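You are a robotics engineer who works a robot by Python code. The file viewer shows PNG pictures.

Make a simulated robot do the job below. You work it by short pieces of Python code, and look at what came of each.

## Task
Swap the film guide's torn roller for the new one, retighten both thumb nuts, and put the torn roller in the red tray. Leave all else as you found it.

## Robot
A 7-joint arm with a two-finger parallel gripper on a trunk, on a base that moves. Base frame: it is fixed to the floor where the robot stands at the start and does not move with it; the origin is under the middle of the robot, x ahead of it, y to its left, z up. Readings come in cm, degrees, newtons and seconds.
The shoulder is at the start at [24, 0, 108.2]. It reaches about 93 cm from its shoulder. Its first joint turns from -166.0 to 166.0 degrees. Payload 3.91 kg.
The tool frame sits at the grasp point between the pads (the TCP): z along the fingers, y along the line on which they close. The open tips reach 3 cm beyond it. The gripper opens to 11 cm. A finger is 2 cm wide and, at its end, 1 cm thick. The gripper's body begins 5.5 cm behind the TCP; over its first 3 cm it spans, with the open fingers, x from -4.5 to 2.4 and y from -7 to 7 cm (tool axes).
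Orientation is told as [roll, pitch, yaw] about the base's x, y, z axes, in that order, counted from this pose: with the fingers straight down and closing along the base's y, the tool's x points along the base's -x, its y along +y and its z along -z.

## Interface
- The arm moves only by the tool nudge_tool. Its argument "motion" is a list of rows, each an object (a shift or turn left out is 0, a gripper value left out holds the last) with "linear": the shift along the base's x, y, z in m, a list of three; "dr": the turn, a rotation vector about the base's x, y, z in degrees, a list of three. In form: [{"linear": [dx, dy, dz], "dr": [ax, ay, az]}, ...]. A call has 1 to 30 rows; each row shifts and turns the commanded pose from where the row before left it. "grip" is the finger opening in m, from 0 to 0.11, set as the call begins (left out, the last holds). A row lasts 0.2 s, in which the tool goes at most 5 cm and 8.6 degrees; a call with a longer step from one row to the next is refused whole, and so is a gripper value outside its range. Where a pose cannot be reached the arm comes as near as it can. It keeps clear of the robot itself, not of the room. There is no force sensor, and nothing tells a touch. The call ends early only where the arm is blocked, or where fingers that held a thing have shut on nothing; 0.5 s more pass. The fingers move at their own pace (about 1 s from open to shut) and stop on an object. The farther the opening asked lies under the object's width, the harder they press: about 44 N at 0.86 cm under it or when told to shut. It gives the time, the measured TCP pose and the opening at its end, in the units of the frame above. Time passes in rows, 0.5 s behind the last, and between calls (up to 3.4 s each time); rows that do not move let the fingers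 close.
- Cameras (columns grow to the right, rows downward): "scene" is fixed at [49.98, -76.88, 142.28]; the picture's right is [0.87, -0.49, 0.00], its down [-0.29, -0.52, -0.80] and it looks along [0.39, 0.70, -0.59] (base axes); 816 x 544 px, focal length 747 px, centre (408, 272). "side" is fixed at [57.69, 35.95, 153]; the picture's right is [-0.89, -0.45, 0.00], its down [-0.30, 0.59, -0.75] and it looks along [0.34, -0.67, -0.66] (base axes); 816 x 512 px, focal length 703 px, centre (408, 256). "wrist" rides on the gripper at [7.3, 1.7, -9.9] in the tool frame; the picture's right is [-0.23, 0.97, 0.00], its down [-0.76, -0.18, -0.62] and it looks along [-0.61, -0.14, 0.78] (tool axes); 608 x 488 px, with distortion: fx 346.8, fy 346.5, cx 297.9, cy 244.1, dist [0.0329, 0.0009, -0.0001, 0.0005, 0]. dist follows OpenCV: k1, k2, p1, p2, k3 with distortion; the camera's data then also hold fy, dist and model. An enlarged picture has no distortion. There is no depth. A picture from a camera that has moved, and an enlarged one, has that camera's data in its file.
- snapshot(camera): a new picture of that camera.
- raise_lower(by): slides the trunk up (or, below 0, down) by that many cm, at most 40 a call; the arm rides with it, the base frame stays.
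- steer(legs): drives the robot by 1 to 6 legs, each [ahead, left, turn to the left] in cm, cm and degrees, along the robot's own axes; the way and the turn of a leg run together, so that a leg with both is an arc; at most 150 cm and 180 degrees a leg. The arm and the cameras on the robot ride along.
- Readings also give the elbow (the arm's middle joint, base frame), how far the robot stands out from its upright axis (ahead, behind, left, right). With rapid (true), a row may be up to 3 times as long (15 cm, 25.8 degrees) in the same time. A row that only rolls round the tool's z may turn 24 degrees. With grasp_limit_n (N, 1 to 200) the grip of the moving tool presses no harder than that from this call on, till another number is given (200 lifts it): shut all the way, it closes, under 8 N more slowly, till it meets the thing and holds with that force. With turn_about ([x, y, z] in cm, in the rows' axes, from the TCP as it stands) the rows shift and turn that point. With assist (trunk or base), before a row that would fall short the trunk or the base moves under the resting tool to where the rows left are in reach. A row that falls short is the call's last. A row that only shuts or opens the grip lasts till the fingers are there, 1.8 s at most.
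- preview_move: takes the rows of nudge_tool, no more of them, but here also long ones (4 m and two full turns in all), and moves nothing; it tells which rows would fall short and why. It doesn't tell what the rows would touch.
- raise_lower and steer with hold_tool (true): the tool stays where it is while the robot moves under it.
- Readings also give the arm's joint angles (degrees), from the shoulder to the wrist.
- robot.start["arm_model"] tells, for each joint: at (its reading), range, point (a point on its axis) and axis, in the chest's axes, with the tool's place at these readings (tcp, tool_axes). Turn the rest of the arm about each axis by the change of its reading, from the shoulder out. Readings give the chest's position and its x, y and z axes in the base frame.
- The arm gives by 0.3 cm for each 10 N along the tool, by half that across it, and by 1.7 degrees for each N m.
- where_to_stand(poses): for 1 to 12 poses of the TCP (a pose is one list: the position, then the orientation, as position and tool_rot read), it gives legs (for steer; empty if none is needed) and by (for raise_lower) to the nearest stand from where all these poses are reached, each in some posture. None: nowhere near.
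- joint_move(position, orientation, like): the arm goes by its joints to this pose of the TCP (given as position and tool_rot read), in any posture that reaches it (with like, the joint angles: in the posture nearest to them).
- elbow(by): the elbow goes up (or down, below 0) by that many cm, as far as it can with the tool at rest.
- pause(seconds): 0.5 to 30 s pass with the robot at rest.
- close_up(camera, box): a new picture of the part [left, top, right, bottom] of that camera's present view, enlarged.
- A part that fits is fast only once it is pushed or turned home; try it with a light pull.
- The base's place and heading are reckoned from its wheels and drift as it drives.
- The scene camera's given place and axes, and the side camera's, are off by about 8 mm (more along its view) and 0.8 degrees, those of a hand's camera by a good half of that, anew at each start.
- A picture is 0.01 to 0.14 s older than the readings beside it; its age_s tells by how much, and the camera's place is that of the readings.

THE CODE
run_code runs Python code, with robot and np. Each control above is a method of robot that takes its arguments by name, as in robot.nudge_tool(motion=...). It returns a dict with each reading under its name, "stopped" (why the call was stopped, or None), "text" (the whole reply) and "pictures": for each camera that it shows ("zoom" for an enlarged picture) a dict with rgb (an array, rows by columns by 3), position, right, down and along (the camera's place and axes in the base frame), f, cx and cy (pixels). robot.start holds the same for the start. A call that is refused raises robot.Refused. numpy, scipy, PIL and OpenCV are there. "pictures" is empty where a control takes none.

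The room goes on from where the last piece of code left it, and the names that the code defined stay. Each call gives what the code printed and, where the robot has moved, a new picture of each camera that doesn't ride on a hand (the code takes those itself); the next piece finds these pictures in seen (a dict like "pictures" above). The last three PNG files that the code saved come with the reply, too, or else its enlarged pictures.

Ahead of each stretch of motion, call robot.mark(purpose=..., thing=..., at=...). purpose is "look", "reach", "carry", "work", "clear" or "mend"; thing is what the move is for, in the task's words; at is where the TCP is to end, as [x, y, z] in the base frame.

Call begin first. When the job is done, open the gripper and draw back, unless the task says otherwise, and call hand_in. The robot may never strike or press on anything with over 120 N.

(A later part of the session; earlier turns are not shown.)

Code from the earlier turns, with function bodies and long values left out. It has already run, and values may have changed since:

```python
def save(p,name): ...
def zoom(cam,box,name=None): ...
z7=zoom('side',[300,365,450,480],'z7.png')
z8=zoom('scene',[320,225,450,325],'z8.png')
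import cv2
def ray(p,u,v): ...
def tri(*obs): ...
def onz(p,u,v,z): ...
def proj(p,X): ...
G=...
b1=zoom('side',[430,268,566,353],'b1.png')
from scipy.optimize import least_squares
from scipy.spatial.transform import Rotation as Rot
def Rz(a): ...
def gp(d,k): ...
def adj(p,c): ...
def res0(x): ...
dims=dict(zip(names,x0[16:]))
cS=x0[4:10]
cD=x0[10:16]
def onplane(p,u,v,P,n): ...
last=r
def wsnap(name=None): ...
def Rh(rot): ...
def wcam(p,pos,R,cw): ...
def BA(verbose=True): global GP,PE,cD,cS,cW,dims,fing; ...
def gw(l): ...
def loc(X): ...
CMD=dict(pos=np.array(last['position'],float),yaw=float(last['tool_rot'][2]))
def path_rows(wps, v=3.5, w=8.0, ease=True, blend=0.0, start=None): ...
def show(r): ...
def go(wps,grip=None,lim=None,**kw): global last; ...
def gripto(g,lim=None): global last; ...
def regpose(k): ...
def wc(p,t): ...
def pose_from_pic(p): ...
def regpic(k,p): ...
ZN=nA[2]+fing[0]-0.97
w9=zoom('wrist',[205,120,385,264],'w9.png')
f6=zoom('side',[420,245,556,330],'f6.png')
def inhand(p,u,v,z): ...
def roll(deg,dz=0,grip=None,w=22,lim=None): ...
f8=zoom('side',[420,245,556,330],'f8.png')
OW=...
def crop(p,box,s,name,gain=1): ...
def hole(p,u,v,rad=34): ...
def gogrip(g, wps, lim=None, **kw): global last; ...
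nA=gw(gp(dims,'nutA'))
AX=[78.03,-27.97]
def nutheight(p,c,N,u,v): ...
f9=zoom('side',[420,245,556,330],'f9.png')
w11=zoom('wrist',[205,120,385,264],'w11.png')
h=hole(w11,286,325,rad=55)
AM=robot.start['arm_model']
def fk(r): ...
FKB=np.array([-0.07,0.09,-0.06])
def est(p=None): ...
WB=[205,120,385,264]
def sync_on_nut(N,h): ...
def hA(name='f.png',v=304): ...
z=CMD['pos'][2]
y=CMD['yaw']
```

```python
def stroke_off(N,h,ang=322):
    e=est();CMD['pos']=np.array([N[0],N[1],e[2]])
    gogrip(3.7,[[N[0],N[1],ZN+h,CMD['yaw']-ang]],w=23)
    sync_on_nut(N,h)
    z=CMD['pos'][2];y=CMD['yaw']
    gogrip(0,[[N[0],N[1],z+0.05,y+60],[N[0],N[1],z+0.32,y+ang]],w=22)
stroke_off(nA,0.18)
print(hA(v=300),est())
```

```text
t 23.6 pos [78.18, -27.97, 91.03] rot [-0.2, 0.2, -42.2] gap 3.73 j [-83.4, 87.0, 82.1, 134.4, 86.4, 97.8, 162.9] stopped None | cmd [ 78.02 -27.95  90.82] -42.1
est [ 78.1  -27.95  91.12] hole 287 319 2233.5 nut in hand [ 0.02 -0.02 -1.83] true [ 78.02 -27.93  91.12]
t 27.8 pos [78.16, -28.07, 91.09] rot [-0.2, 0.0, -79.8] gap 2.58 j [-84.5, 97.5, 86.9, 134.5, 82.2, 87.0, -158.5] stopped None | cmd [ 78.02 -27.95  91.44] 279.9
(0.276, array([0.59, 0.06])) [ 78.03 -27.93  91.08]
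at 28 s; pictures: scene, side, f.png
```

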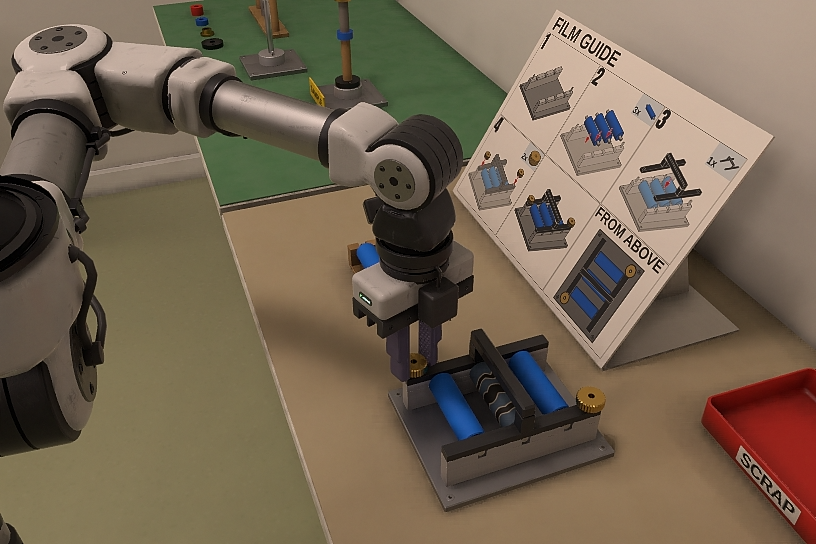

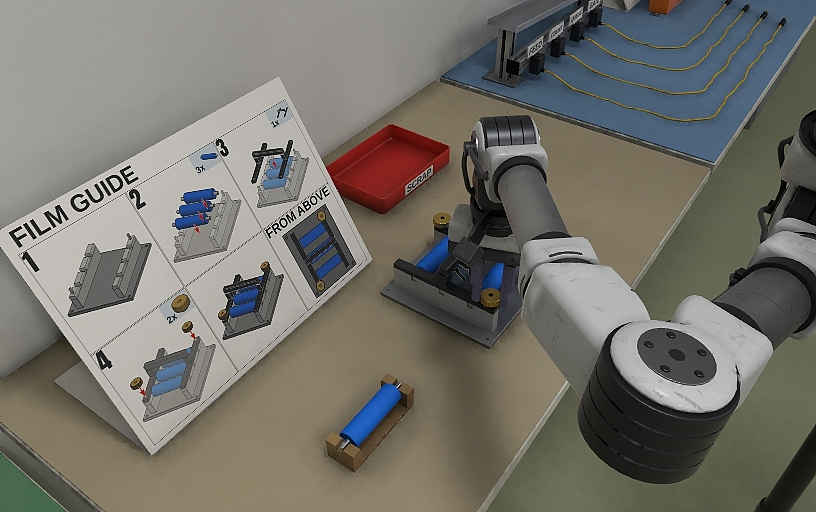

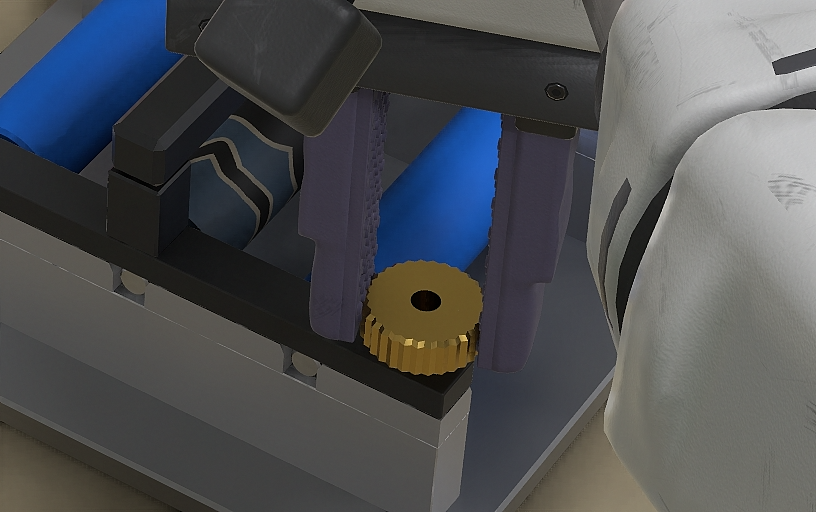

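```python
def stroke_off(N,h,ang=322,up=0.32):
    gogrip(3.7,[[N[0],N[1],ZN+h,CMD['yaw']-ang]],w=23)
    c=CMD['pos'].copy();sync_on_nut(N,h);CMD['pos']=0.5*(c+CMD['pos'])
    z=CMD['pos'][2];y=CMD['yaw']
    gogrip(0,[[N[0],N[1],z+0.05,y+60],[N[0],N[1],z+up,y+ang]],w=22)
stroke_off(nA,0.27)
print(hA(v=297),est())
```

```text
t 31.9 pos [78.11, -27.95, 90.8] rot [-0.1, 0.0, -42.2] gap 3.67 j [-83.7, 86.9, 82.7, 134.5, 86.9, 97.4, 163.1] stopped None | cmd [ 78.02 -27.95  90.91] -42.1
est [ 78.03 -27.9   90.84] hole 284 346 2269.5 nut in hand [ 0.12 -0.07 -1.45] true [ 77.98 -27.82  90.84]
t 36.4 pos [78.08, -27.86, 90.79] rot [-0.1, 0.3, -79.8] gap 2.62 j [-84.3, 97.1, 87.1, 134.6, 82.9, 87.5, -158.7] stopped None | cmd [ 78.02 -27.95  91.19] 279.9
(0.369, array([0.71, 0.07])) [ 78.03 -27.85  90.78]
at 36 s; pictures: scene, side, f.png
```

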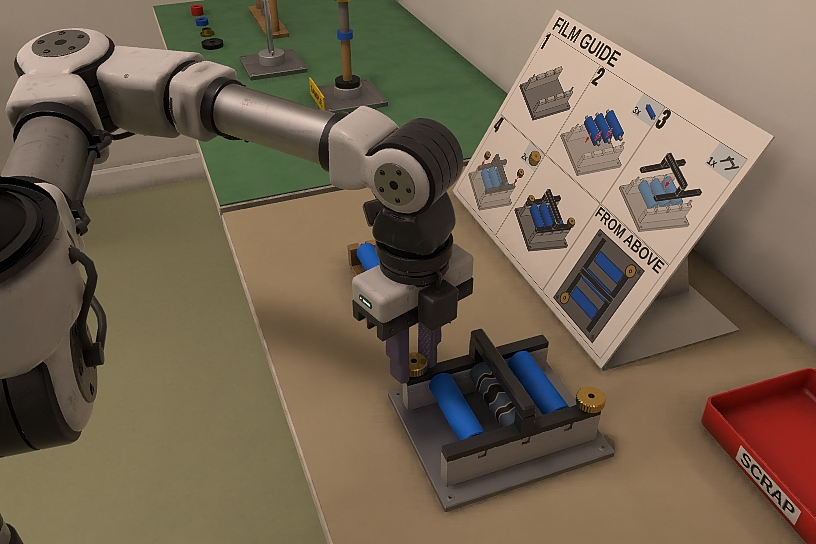

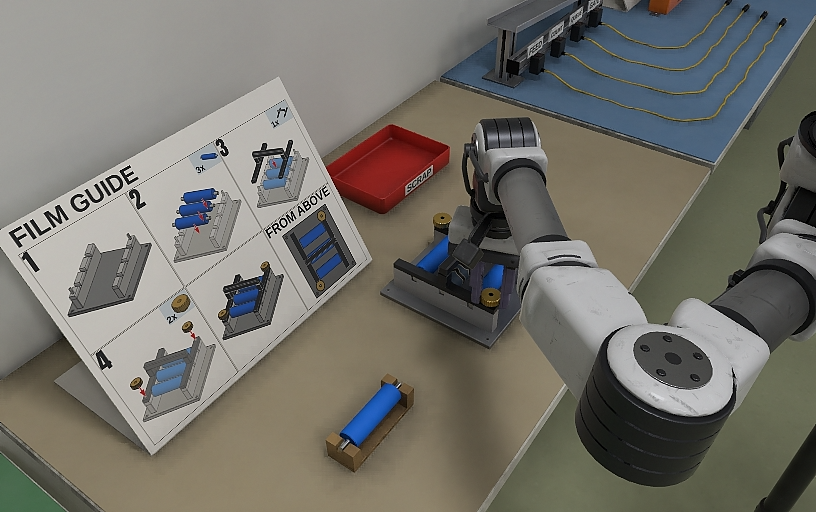

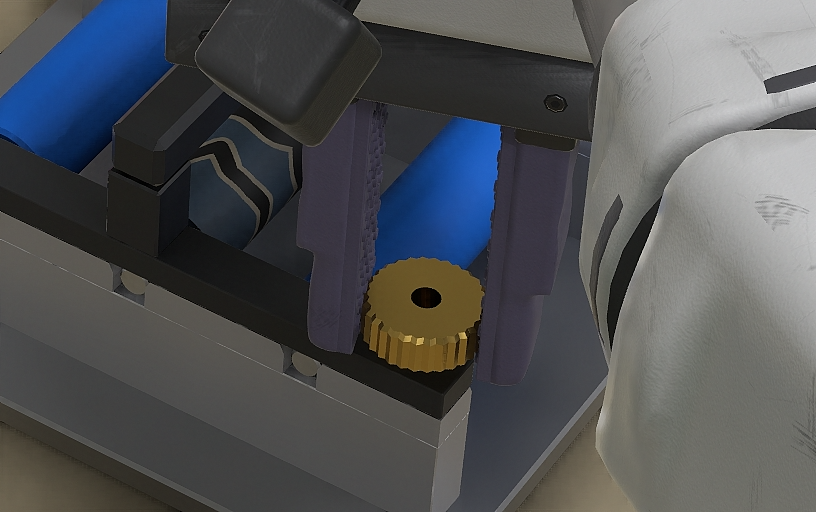

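```python
stroke_off(nA,0.36)
print(hA(v=292),est())
w12=zoom('wrist',WB,'w12.png');print(hole(w12,288,330,58))
```

```text
t 40.6 pos [78.17, -28.16, 90.91] rot [-0.2, 0.0, -42.2] gap 3.72 j [-83.4, 86.0, 82.3, 134.5, 87.2, 98.3, 162.8] stopped None | cmd [ 78.02 -27.95  91.  ] -42.1
est [ 78.04 -28.03  90.92] hole 290 338 2311.0 nut in hand [ 0.03  0.02 -1.44] true [ 77.99 -27.95  90.92]
t 44.9 pos [78.16, -28.02, 91.01] rot [-0.2, 0.0, -80.3] gap 2.6 j [-84.5, 96.9, 86.9, 134.6, 82.7, 87.4, -158.2] stopped None | cmd [ 78.02 -27.95  91.28] 279.9
(0.453, array([0.56, 0.06])) [ 78.04 -27.93  90.93]
(286.20837863303615, 338.9976806552149, 2299.5)
at 45 s; pictures: scene, side, f.png, w12.png
```

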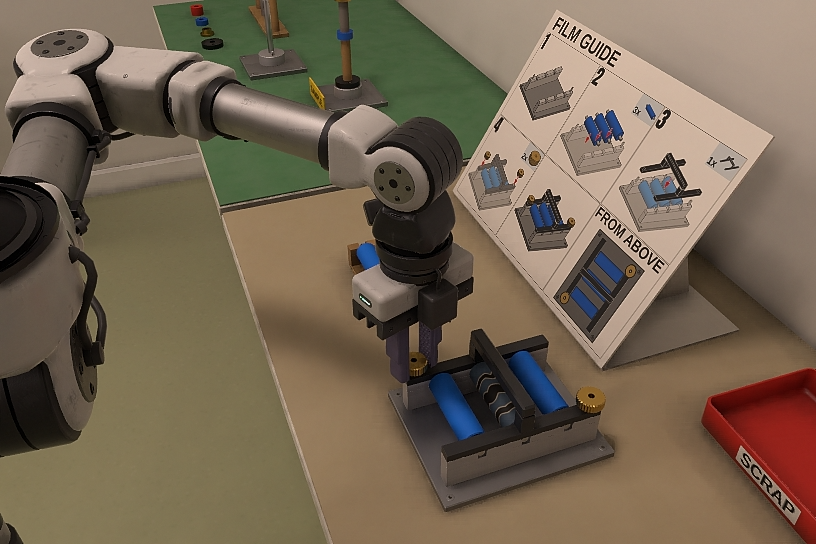

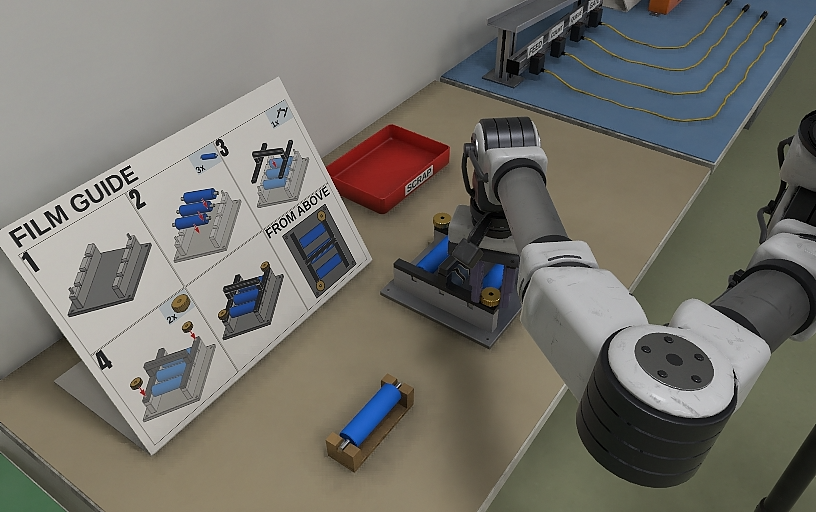

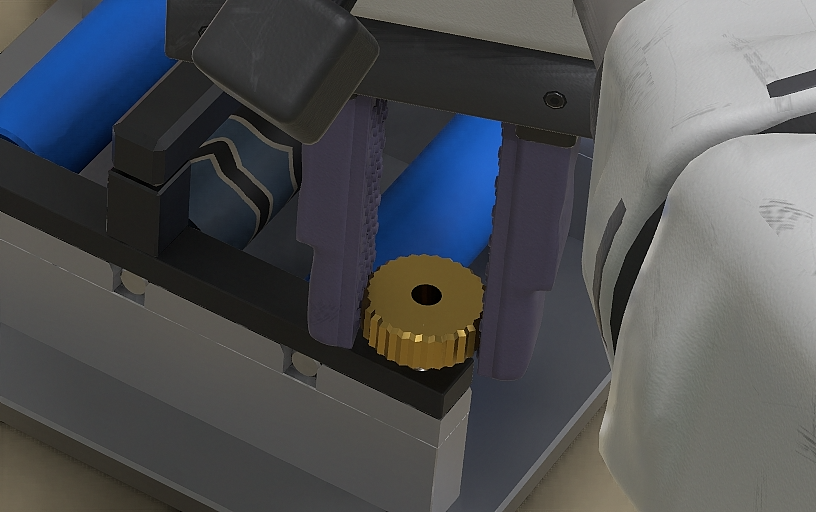

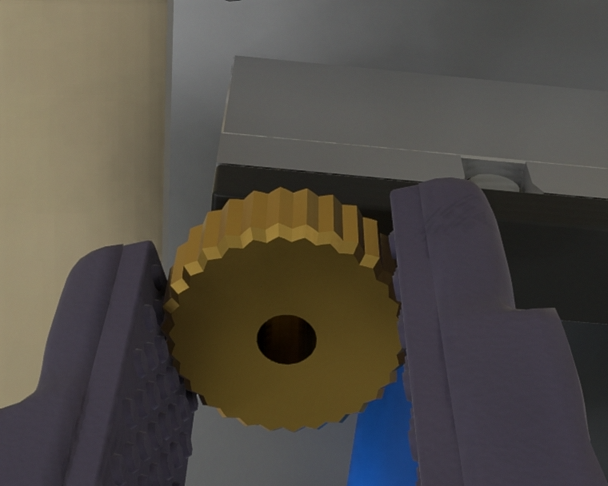

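```python
stroke_off(nA,0.45,up=0.4)
print(hA(v=287),est())
w12=zoom('wrist',WB,'w12.png');print(hole(w12,288,330,58))
f7=zoom('scene',[345,320,481,411],'f7.png')
```

```text
t 49.2 pos [78.14, -28.09, 90.85] rot [0.0, -0.1, -42.1] gap 3.73 j [-83.4, 86.0, 82.3, 134.6, 87.5, 98.2, 162.6] stopped None | cmd [ 78.02 -27.95  91.09] -42.1
est [ 78.1  -28.02  90.89] hole 289 335 2345.5 nut in hand [-0.08  0.04 -1.33] true [ 78.05 -28.04  90.89]
t 53.3 pos [78.12, -28.08, 91.45] rot [0.2, 0.0, -80.1] gap 2.63 j [-84.6, 97.7, 86.3, 134.7, 82.2, 87.2, -158.4] stopped None | cmd [ 78.02 -27.95  91.39] 279.9
(0.868, array([-0.36, -0.04])) [ 78.03 -27.94  91.37]
(285.2251537084598, 337.43147326640207, 2141.5)
at 53 s; pictures: scene, side, f.png, w12.png, f7.png
```

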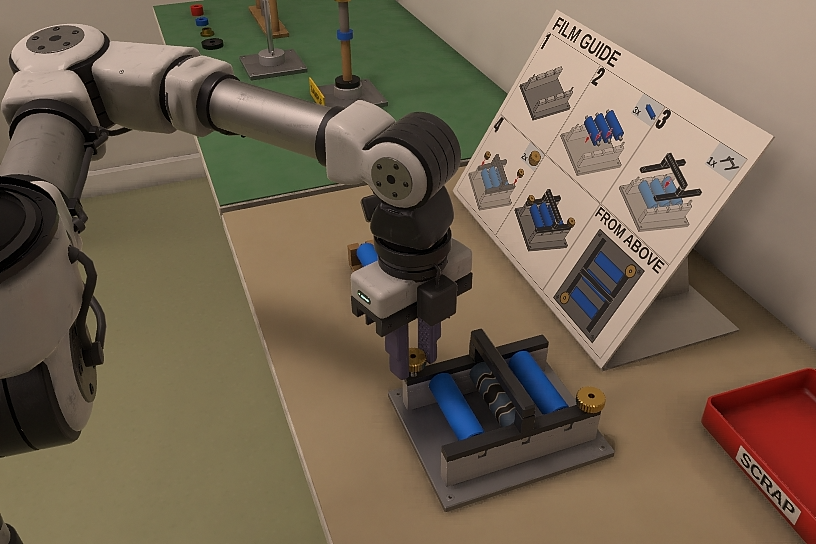

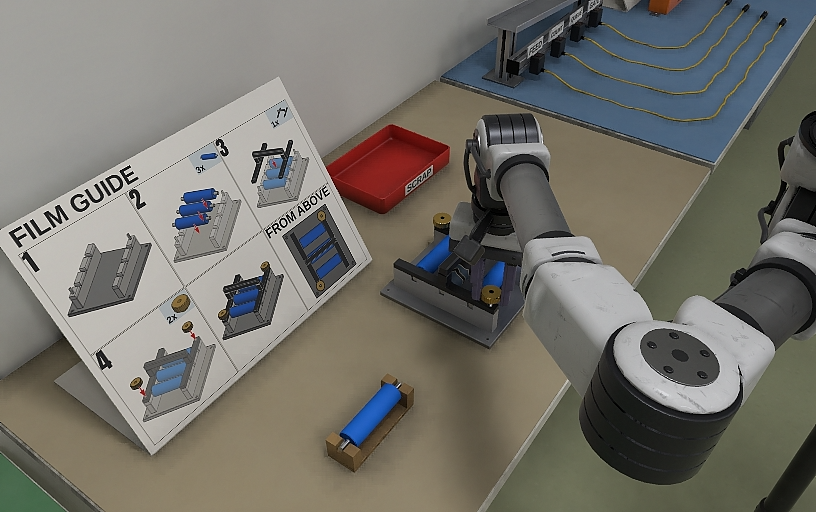

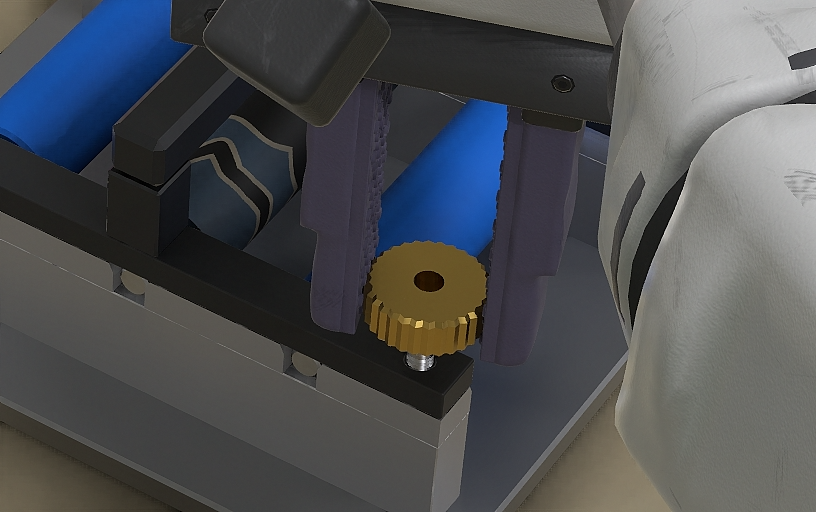

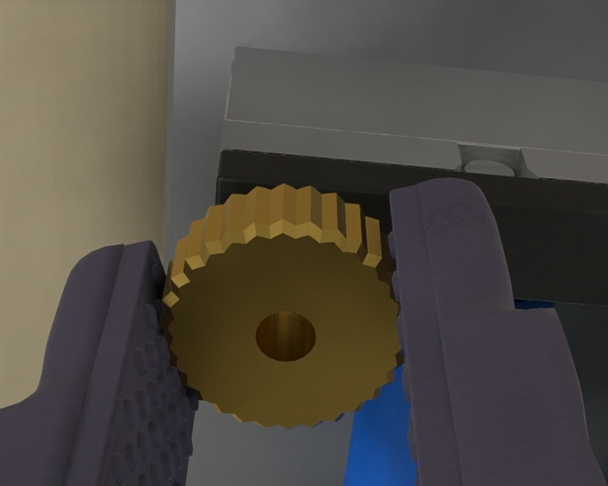

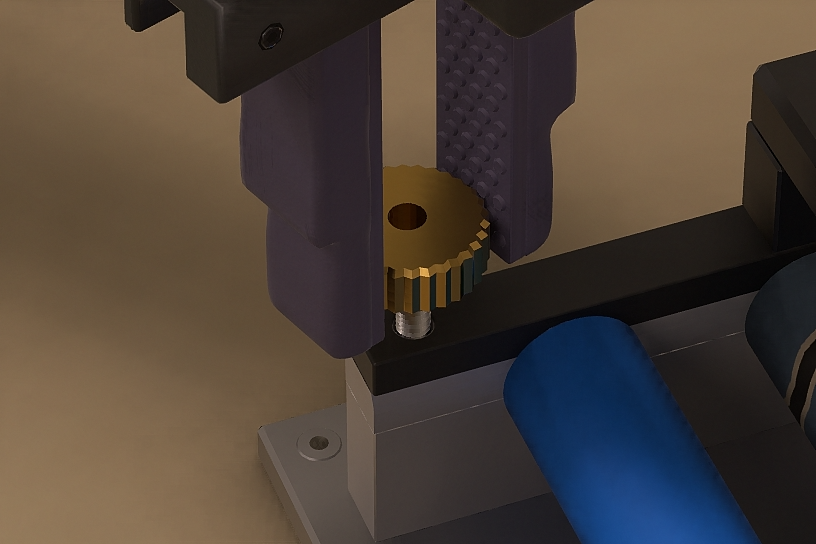

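```python
X,e=tri((adj(f7,cS),407,216),(adj(zoom('side',[420,245,556,330]),cD),429,280));print('nut top',X,e,X-nA)
Xc,_=tri((adj(f7,cS),258,430),(adj(b1,cD),358,471));print('plate corner',loc(Xc))
print(nutheight(b1,cD,Xc,358,490))
for k,(a,b) in G.items():
    Y,e=tri((adj(z8,cS),*a),(adj(z7,cD),*b));print(k,Y,loc(Y),e)
ZT=GP[2]-0.8
dn=CMD['pos'][2]-X[2];print('tcp above nut top',dn)
NH=dims['hn']-dims['hr']
pA=gw([-7,14,0]);zset=ZT+NH+dn;print(pA,zset)
robot.mark(purpose='carry',thing='near thumb nut',at=[pA[0],pA[1],zset])
y=CMD['yaw']
go([[nA[0],nA[1],94.5,y],[pA[0],pA[1],93,y],[pA[0],pA[1],zset+0.5,y]],blend=2,v=3)
print(est())
f7=zoom('scene',[320,290,480,400],'f7.png');f8=zoom('side',[400,285,560,385],'f8.png')
```

```text
nut top [ 77.96 -27.88  90.08] [0.02, 0.02] [-0.06  0.08  0.97]
plate corner [-9.12  7.92 -0.16]
(-0.609, array([-0.96, -0.1 ]))
c1 [83.33 -0.85 85.62] [-5.98 32.78  2.35] [0.01, 0.01]
c2 [87.26 -1.41 85.58] [-2.01 32.81  2.31] [0.01, 0.01]
c3 [ 85.51 -13.06  85.62] [-2.   21.03  2.36] [0.01, 0.01]
c4 [ 81.58 -12.46  85.61] [-5.97 21.04  2.35] [0.02, 0.02]
c4b [ 81.63 -12.43  82.44] [-5.93 21.07 -0.83] [0.01, 0.01]
tcp above nut top 1.3112318196685635
[ 79.51 -19.26  83.26] 85.29087995182424
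t 55.0 pos [79.65, -19.28, 85.78] rot [0.2, 0.1, -80.3] gap 2.63 j [-93.4, 92.3, 94.3, 128.1, 91.1, 85.1, -142.7] stopped None | cmd [ 79.51 -19.26  85.79] 279.9
[ 79.57 -19.2   85.77]
at 55 s; pictures: scene, side, f7.png, f8.png
```

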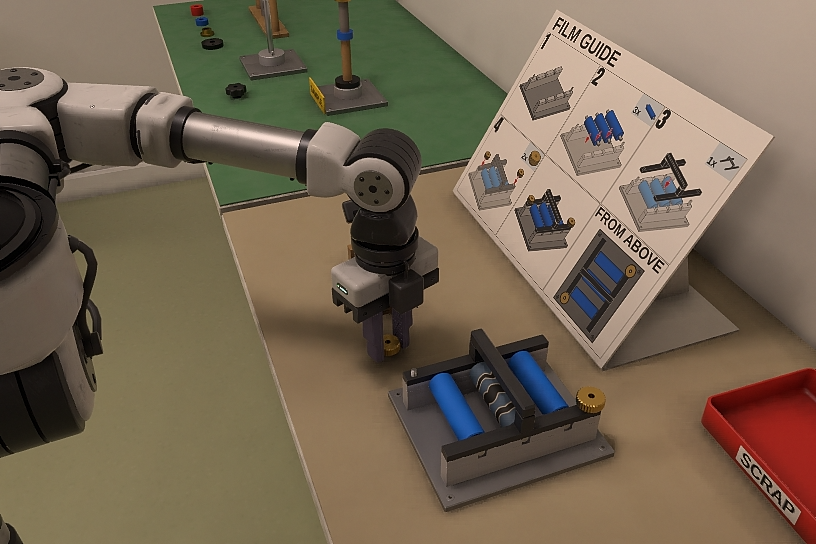

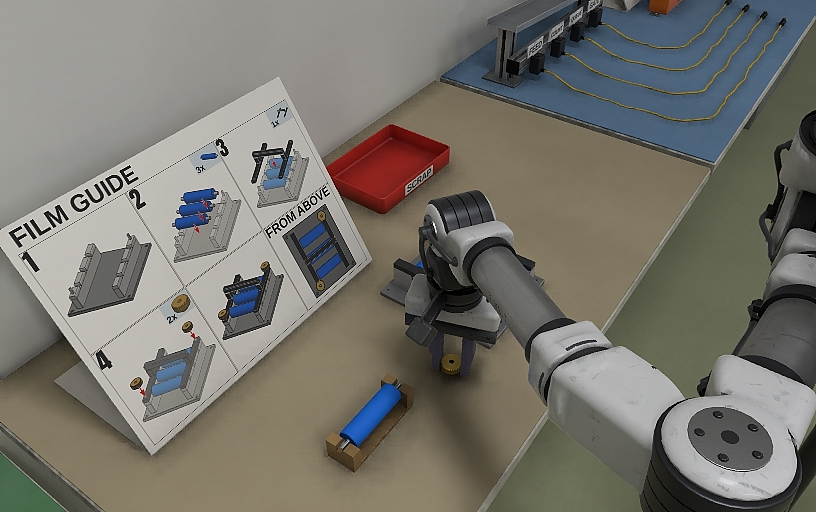

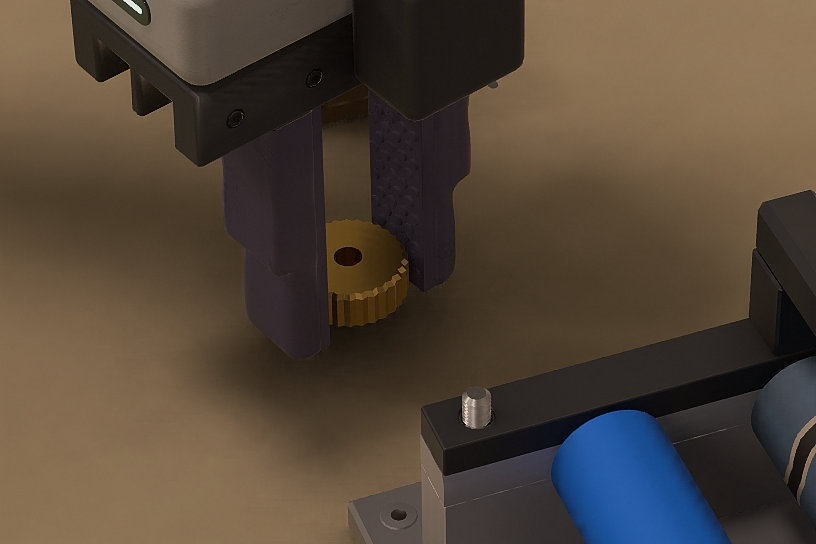

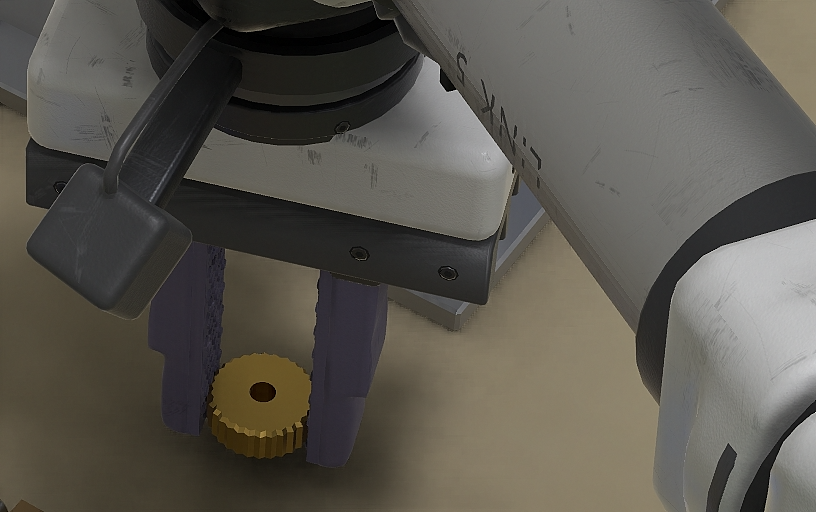

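```python
stA=f7
y=CMD['yaw']
go([[pA[0],pA[1],zset-0.08,y]],v=0.6)
print(est())
robot.mark(purpose='clear',thing='near thumb nut',at=[pA[0],pA[1],90])
gripto(4.2)
f7=zoom('scene',[320,290,480,400],'f7.png');f8=zoom('side',[400,285,560,385],'f8.png')
a=hole(f7,348,273,22);b=hole(f8,262,404,24);print(a,b,tri((adj(f7,cS),*a[:2]),(adj(f8,cD),*b[:2])))
nB=gw(gp(dims,'nutB'))
rows,end=path_rows([[pA[0],pA[1],96.5,y-20],[nB[0],nB[1],96.5,y-330],[nB[0],nB[1],93.6,y-330]],w=22,v=2.5,blend=3)
print(len(rows));print(robot.preview_move(motion=rows)['text'])
```

```text
t 55.7 pos [79.6, -19.42, 85.36] rot [0.2, 0.0, -80.3] gap 2.63 j [-93.3, 92.0, 95.1, 128.2, 91.7, 84.7, -142.9] stopped None | cmd [ 79.51 -19.26  85.21] 279.9
[ 79.55 -19.32  85.23]
t 56.4 pos [79.61, -19.42, 85.36] rot [0.2, 0.0, -80.3] gap 4.2 j [-93.3, 92.0, 95.1, 128.2, 91.7, 84.7, -142.9] stopped None | cmd [ 79.51 -19.26  85.21] 279.9
(346.79302045728036, 277.4564781387886, 415.5) (264.7820349084717, 404.4282673478076, 391.5) (array([ 79.51, -19.28,  83.93]), [0.02, 0.02])
20
every row is in reach
at 56 s; pictures: scene, side, f7.png, f8.png
```

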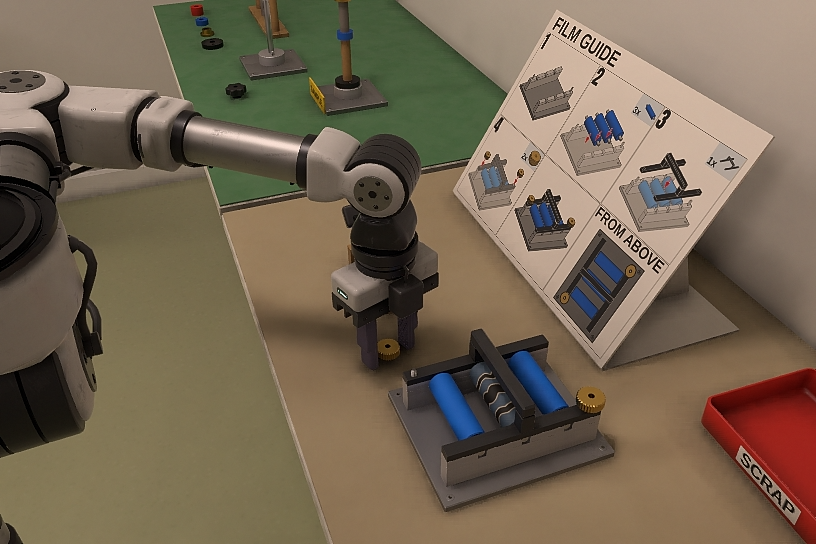

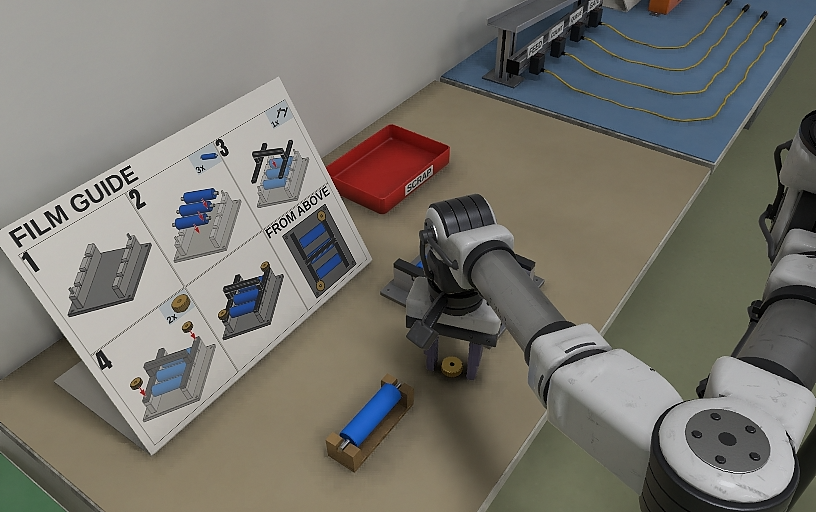

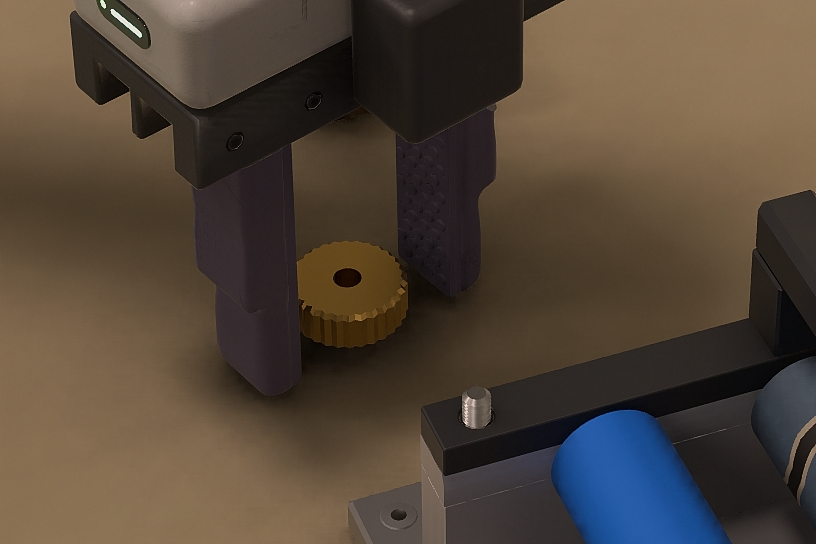

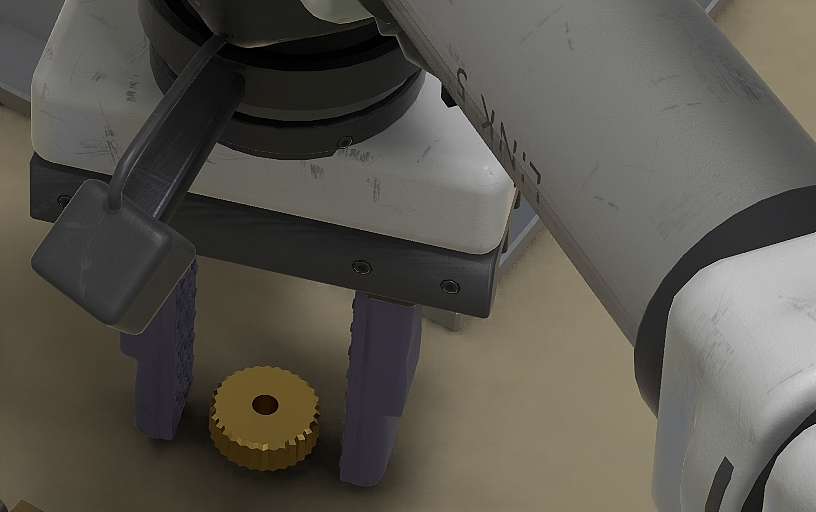

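```python
tA=np.array([79.51,-19.28,83.93])
robot.mark(purpose='reach',thing='far thumb nut',at=[nB[0],nB[1],ZN])
wp=[[pA[0],pA[1],96.5,y-25],[nB[0],nB[1],96.5,-45],[nB[0],nB[1],93.4,-45]]
try: go(wp,w=22,v=3,blend=3)
except robot.Refused as e: print('refused',e)
w13=zoom('wrist',[205,70,385,214],'w13.png');W3=wsnap('W3.png');regpic('T5',w13);print(est(),proj(wc(w13,'T5'),nB))
```

```text
refused row 4 steps farther than a row can; nothing moved
T5 {'pos': array([ 79.56, -19.26,  85.24]), 'rot': array([  0.21,   0.04, -80.22]), 'gap': 4.2}
[ 79.55 -19.32  85.23] [ 969.29 1598.54]
at 56 s; pictures: scene, side, w13.png, W3.png
```

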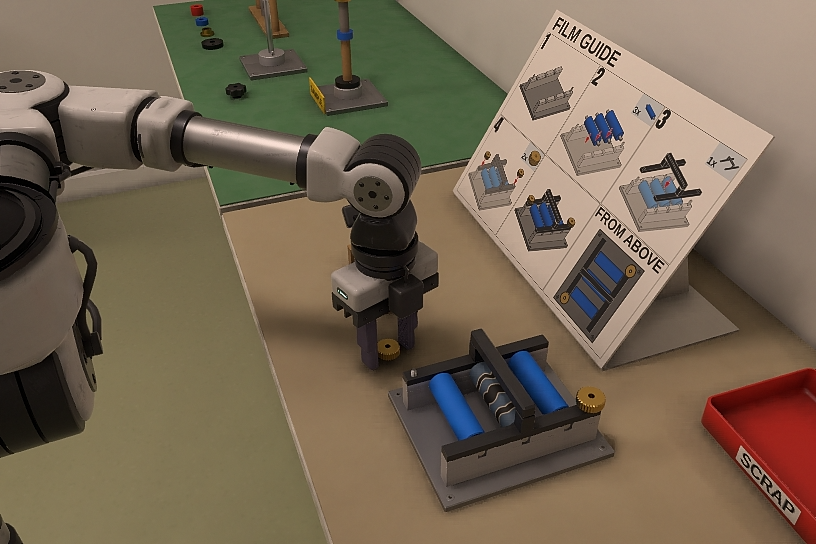

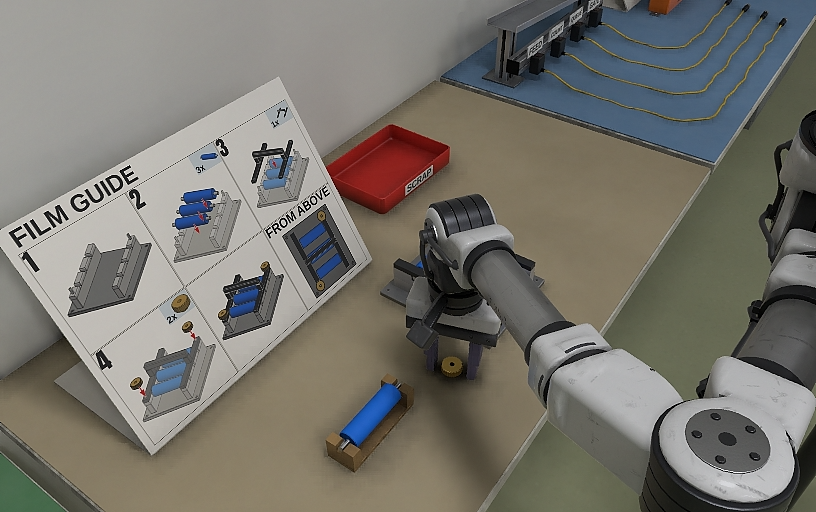

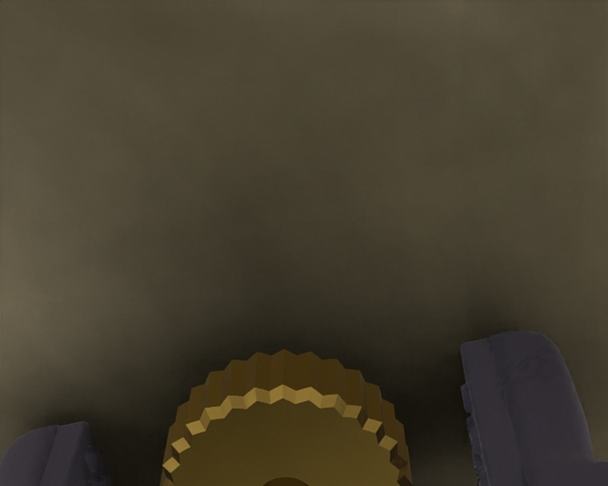

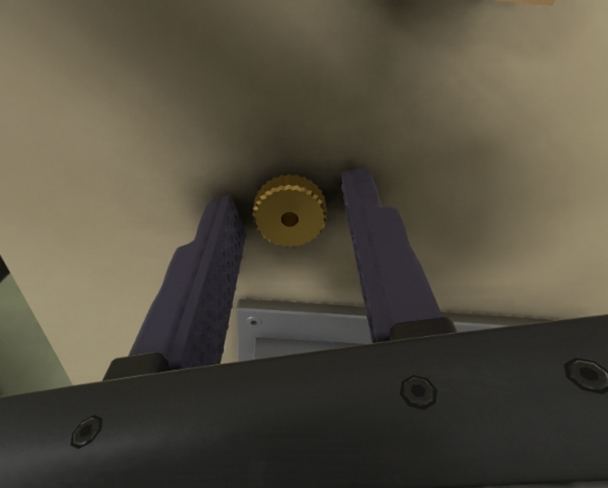

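```python
def go(wps,grip=None,lim=None,rapid=False,wait=False,**kw):
    global last
    rows,end=path_rows(wps,**kw);a={}
    if grip is not None:a['grip']=grip/100
    if lim is not None:a['grasp_limit_n']=lim
    if rapid:a['rapid']=True
    if wait: rows=[{'linear':[0,0,0]}]+rows
    assert len(rows)<=30,len(rows)
    r=robot.nudge_tool(motion=rows,**a);last=r
    CMD['pos']=end[:3].copy();CMD['yaw']=float(end[3]);show(r)
    if r['stopped']: print(r['text']);raise RuntimeError('stopped')
    return r
go(wp,w=20,v=3,blend=3,rapid=True)
w13=zoom('wrist',[205,70,385,214],'w13.png');W3=wsnap('W3.png');regpic('T5',w13);print(est(),proj(wc(w13,'T5'),nB))
```

```text
t 60.9 pos [90.81, -40.43, 93.49] rot [0.0, 0.2, -45.3] gap 4.2 j [-53.9, 91.9, 82.8, 109.3, 85.8, 96.3, 161.2] stopped None | cmd [ 90.67 -40.35  93.4 ] -45.0
T5 {'pos': array([ 90.65, -40.19,  93.49]), 'rot': array([  0.12,   0.21, -45.21]), 'gap': 4.2}
[ 90.74 -40.27  93.43] [285.91 388.39]
at 61 s; pictures: scene, side, w13.png, W3.png
```

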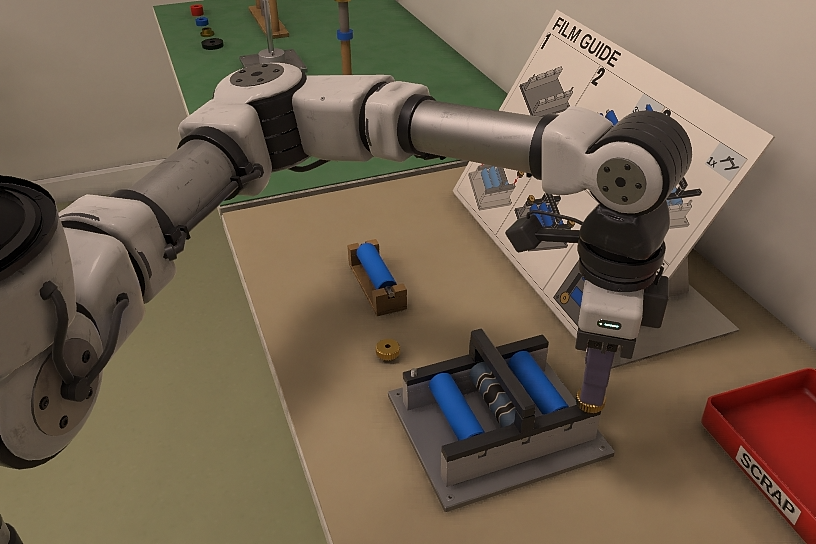

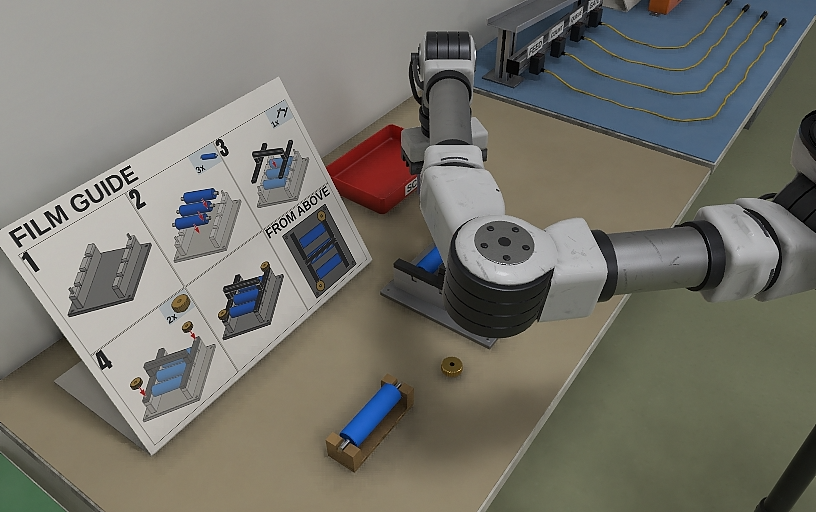

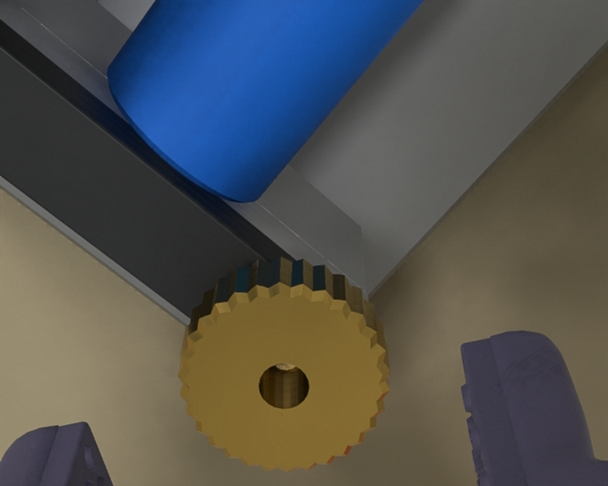

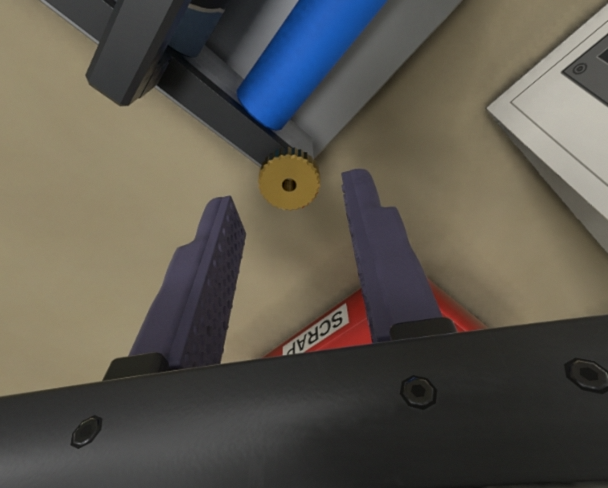

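```python
OW+=[('T5',w13,'nutB',284,386)]
o=inhand(w13,284,386,nB[2]-93.43);t=nB-Rz(-45)@o;print(o,t)
CMD['pos']=0.5*(CMD['pos']+t)
go([[nB[0],nB[1],ZN-0.08,-45.5]],v=1.8)
c=CMD['pos'].copy();sync_on_nut(nB,0);CMD['pos']=0.5*(c+CMD['pos'])
robot.mark(purpose='work',thing='far thumb nut',at=[nB[0],nB[1],ZN+0.6])
z=CMD['pos'][2];y=CMD['yaw']
gogrip(0,[[nB[0],nB[1],z+0.03,y+60],[nB[0],nB[1],z+0.2,y+322]],w=22)
print(est())
BB=[525,345,661,436]
f7=zoom('scene',BB,'f7.png');w12=zoom('wrist',WB,'w12.png')
```

```text
[ 0.07 -0.12 -4.32] [ 90.7  -40.22  93.43]
t 61.9 pos [90.86, -40.47, 90.57] rot [0.0, 0.1, -45.7] gap 4.2 j [-54.0, 89.9, 85.8, 109.9, 88.6, 94.1, 161.4] stopped None | cmd [ 90.67 -40.35  90.56] -45.5
est [ 90.7  -40.4   90.49] hole 287 341 2290.0 nut in hand [ 0.02 -0.01 -1.38] true [ 90.66 -40.33  90.49]
t 66.7 pos [90.82, -40.41, 90.55] rot [0.0, 0.0, -83.6] gap 2.64 j [-54.4, 94.9, 89.0, 110.1, 85.1, 89.2, -160.4] stopped None | cmd [ 90.67 -40.35  90.73] 276.5
[ 90.7  -40.36  90.57]
at 67 s; pictures: scene, side, f7.png, w12.png
```

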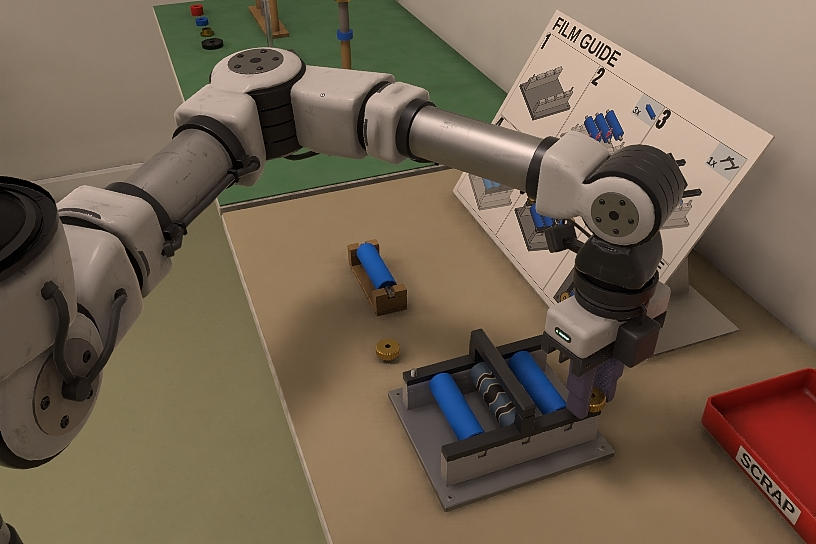

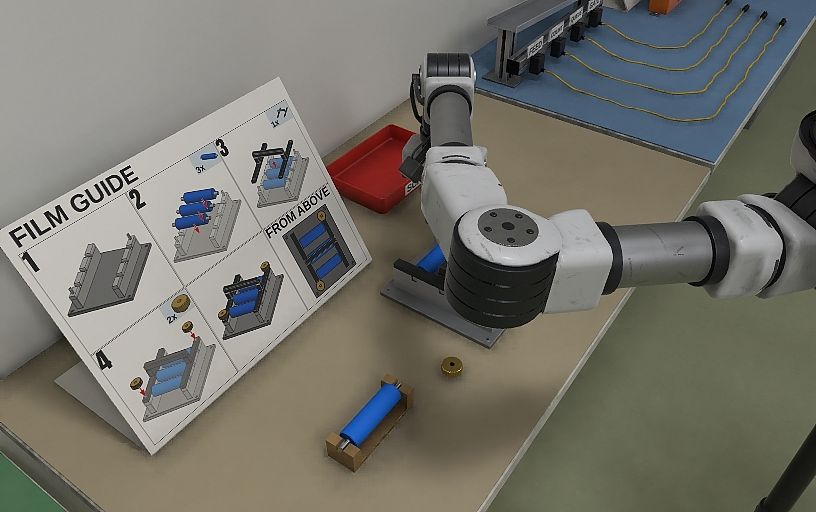

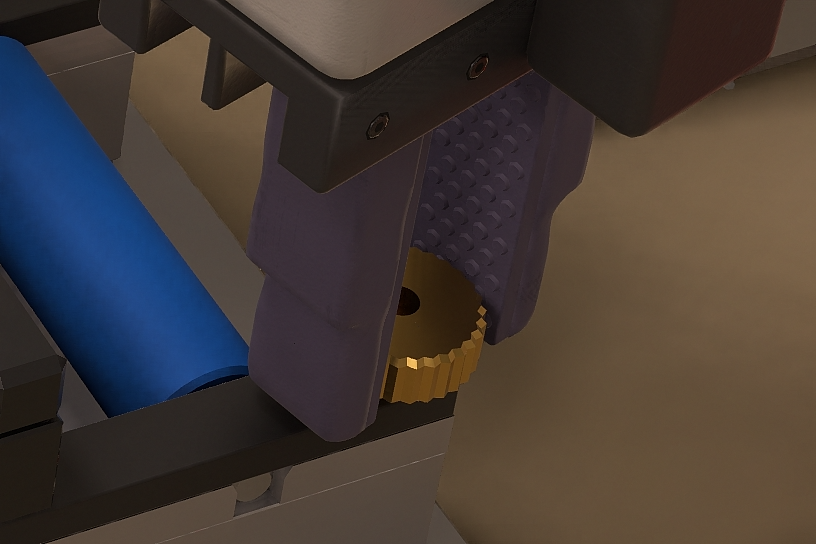

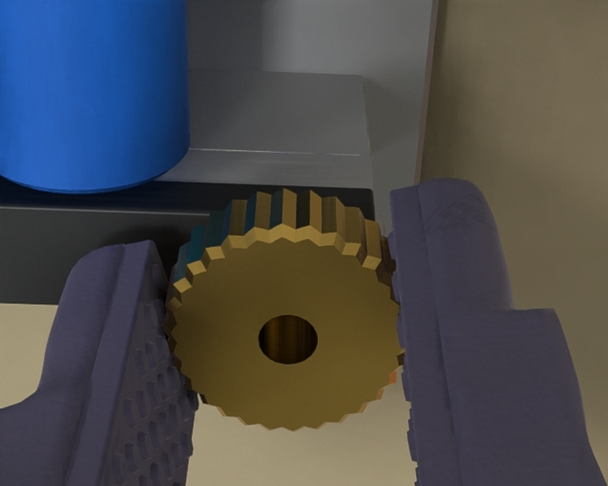

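```python
def hB(name='f.png'):
    p=zoom('scene',BB,name);im=np.asarray(p['rgb']).astype(float)
    best=None
    for h in np.arange(-0.1,1.3,0.01):
        u,v=proj(adj(p,cS),nB+[0,0,h])
        def m(du,dv,w,hh): return cv2.getRectSubPix(im[:,:,0].astype(np.float32),(w,hh),(u+du,v+dv)).mean()
        s=m(11,-16,6,6)+m(11,18,6,6)-m(11,-9,6,6)-m(11,11,6,6)
        if best is None or s>best[0]: best=(s,h)
    return round(best[1],2),round(best[0],1)
print(hB())
for k in range(1,6):
    stroke_off(nB,0.09*k-0.03,up=0.22 if k<4 else 0.38)
    h,s=hB();print(k,'height',h,s,est())
    if abs(h-0.09*(k+1))>0.08: break
w12=zoom('wrist',WB,'w12.png')
```

```text
(np.float64(0.08), np.float32(86.3))
t 70.8 pos [90.77, -40.33, 90.89] rot [0.0, 0.0, -45.6] gap 3.72 j [-54.1, 89.7, 85.2, 110.0, 88.8, 94.6, 161.4] stopped None | cmd [ 90.67 -40.35  90.7 ] -45.5
est [ 90.74 -40.31  90.79] hole 281 331 2235.5 nut in hand [ 0.03 -0.08 -1.62] true [ 90.7  -40.28  90.79]
t 75.1 pos [90.79, -40.48, 90.95] rot [0.0, -0.2, -83.5] gap 2.64 j [-54.4, 96.1, 89.2, 110.0, 84.1, 88.6, -160.4] stopped None | cmd [ 90.67 -40.35  90.96] 276.5
1 height 0.18 92.2 [ 90.72 -40.36  90.94]
t 79.3 pos [90.73, -40.52, 90.86] rot [-0.1, 0.0, -45.6] gap 3.75 j [-54.0, 91.0, 85.2, 109.8, 87.3, 94.1, 161.4] stopped None | cmd [ 90.67 -40.35  90.79] -45.5
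est [ 90.65 -40.45  91.03] hole 287 330 2298.0 nut in hand [ 0.13 -0.04 -1.77] true [ 90.6  -40.23  91.03]
t 83.6 pos [90.66, -40.34, 90.83] rot [-0.2, 0.0, -83.2] gap 2.6 j [-54.3, 102.2, 92.9, 109.8, 79.4, 83.2, -159.7] stopped None | cmd [ 90.67 -40.35  91.13] 276.5
2 height 0.25 91.1 [ 90.69 -40.3   91.08]
t 87.7 pos [90.79, -40.69, 90.71] rot [-0.1, 0.0, -45.8] gap 3.67 j [-53.9, 90.8, 85.4, 109.8, 87.6, 94.1, 161.4] stopped None | cmd [ 90.67 -40.35  90.88] -45.5
est [ 90.71 -40.58  90.86] hole 295 335 2354.5 nut in hand [ 0.04  0.08 -1.5 ] true [ 90.59 -40.38  90.86]
t 91.9 pos [90.66, -40.53, 90.76] rot [-0.1, 0.2, -83.4] gap 2.58 j [-54.0, 101.9, 92.8, 109.8, 79.6, 83.6, -159.8] stopped None | cmd [ 90.67 -40.35  91.09] 276.5
3 height 0.34 89.9 [ 90.62 -40.5   91.01]
t 96.2 pos [90.83, -40.57, 90.79] rot [-0.3, -0.1, -45.5] gap 3.67 j [-54.1, 90.6, 85.5, 109.8, 87.8, 93.8, 161.4] stopped None | cmd [ 90.67 -40.35  90.97] -45.5
est [ 90.75 -40.47  90.8 ] hole 286 340 2336.5 nut in hand [-0.01 -0.02 -1.36] true [ 90.68 -40.35  90.8 ]
t 100.6 pos [90.8, -40.48, 90.81] rot [-0.3, -0.1, -83.4] gap 2.61 j [-54.2, 101.4, 92.5, 109.7, 79.8, 83.9, -159.6] stopped None | cmd [ 90.67 -40.35  91.27] 276.5
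4 height 0.43 100.5 [ 90.69 -40.41  91.05]
t 104.9 pos [90.87, -40.57, 90.93] rot [0.0, -0.1, -45.6] gap 3.73 j [-53.9, 90.8, 85.1, 109.7, 87.6, 94.3, 161.4] stopped None | cmd [ 90.67 -40.35  91.06] -45.5
est [ 90.8  -40.47  91.1 ] hole 286 330 2326.0 nut in hand [-0.01 -0.02 -1.57] true [ 90.69 -40.34  91.1 ]
t 109.1 pos [90.83, -40.47, 91.45] rot [0.3, 0.0, -83.4] gap 2.63 j [-54.2, 102.5, 92.3, 109.8, 79.2, 83.6, -159.6] stopped None | cmd [ 90.67 -40.35  91.46] 276.5
5 height 0.91 81.0 [ 90.75 -40.46  91.65]
at 109 s; pictures: scene, side, f.png, w12.png
```

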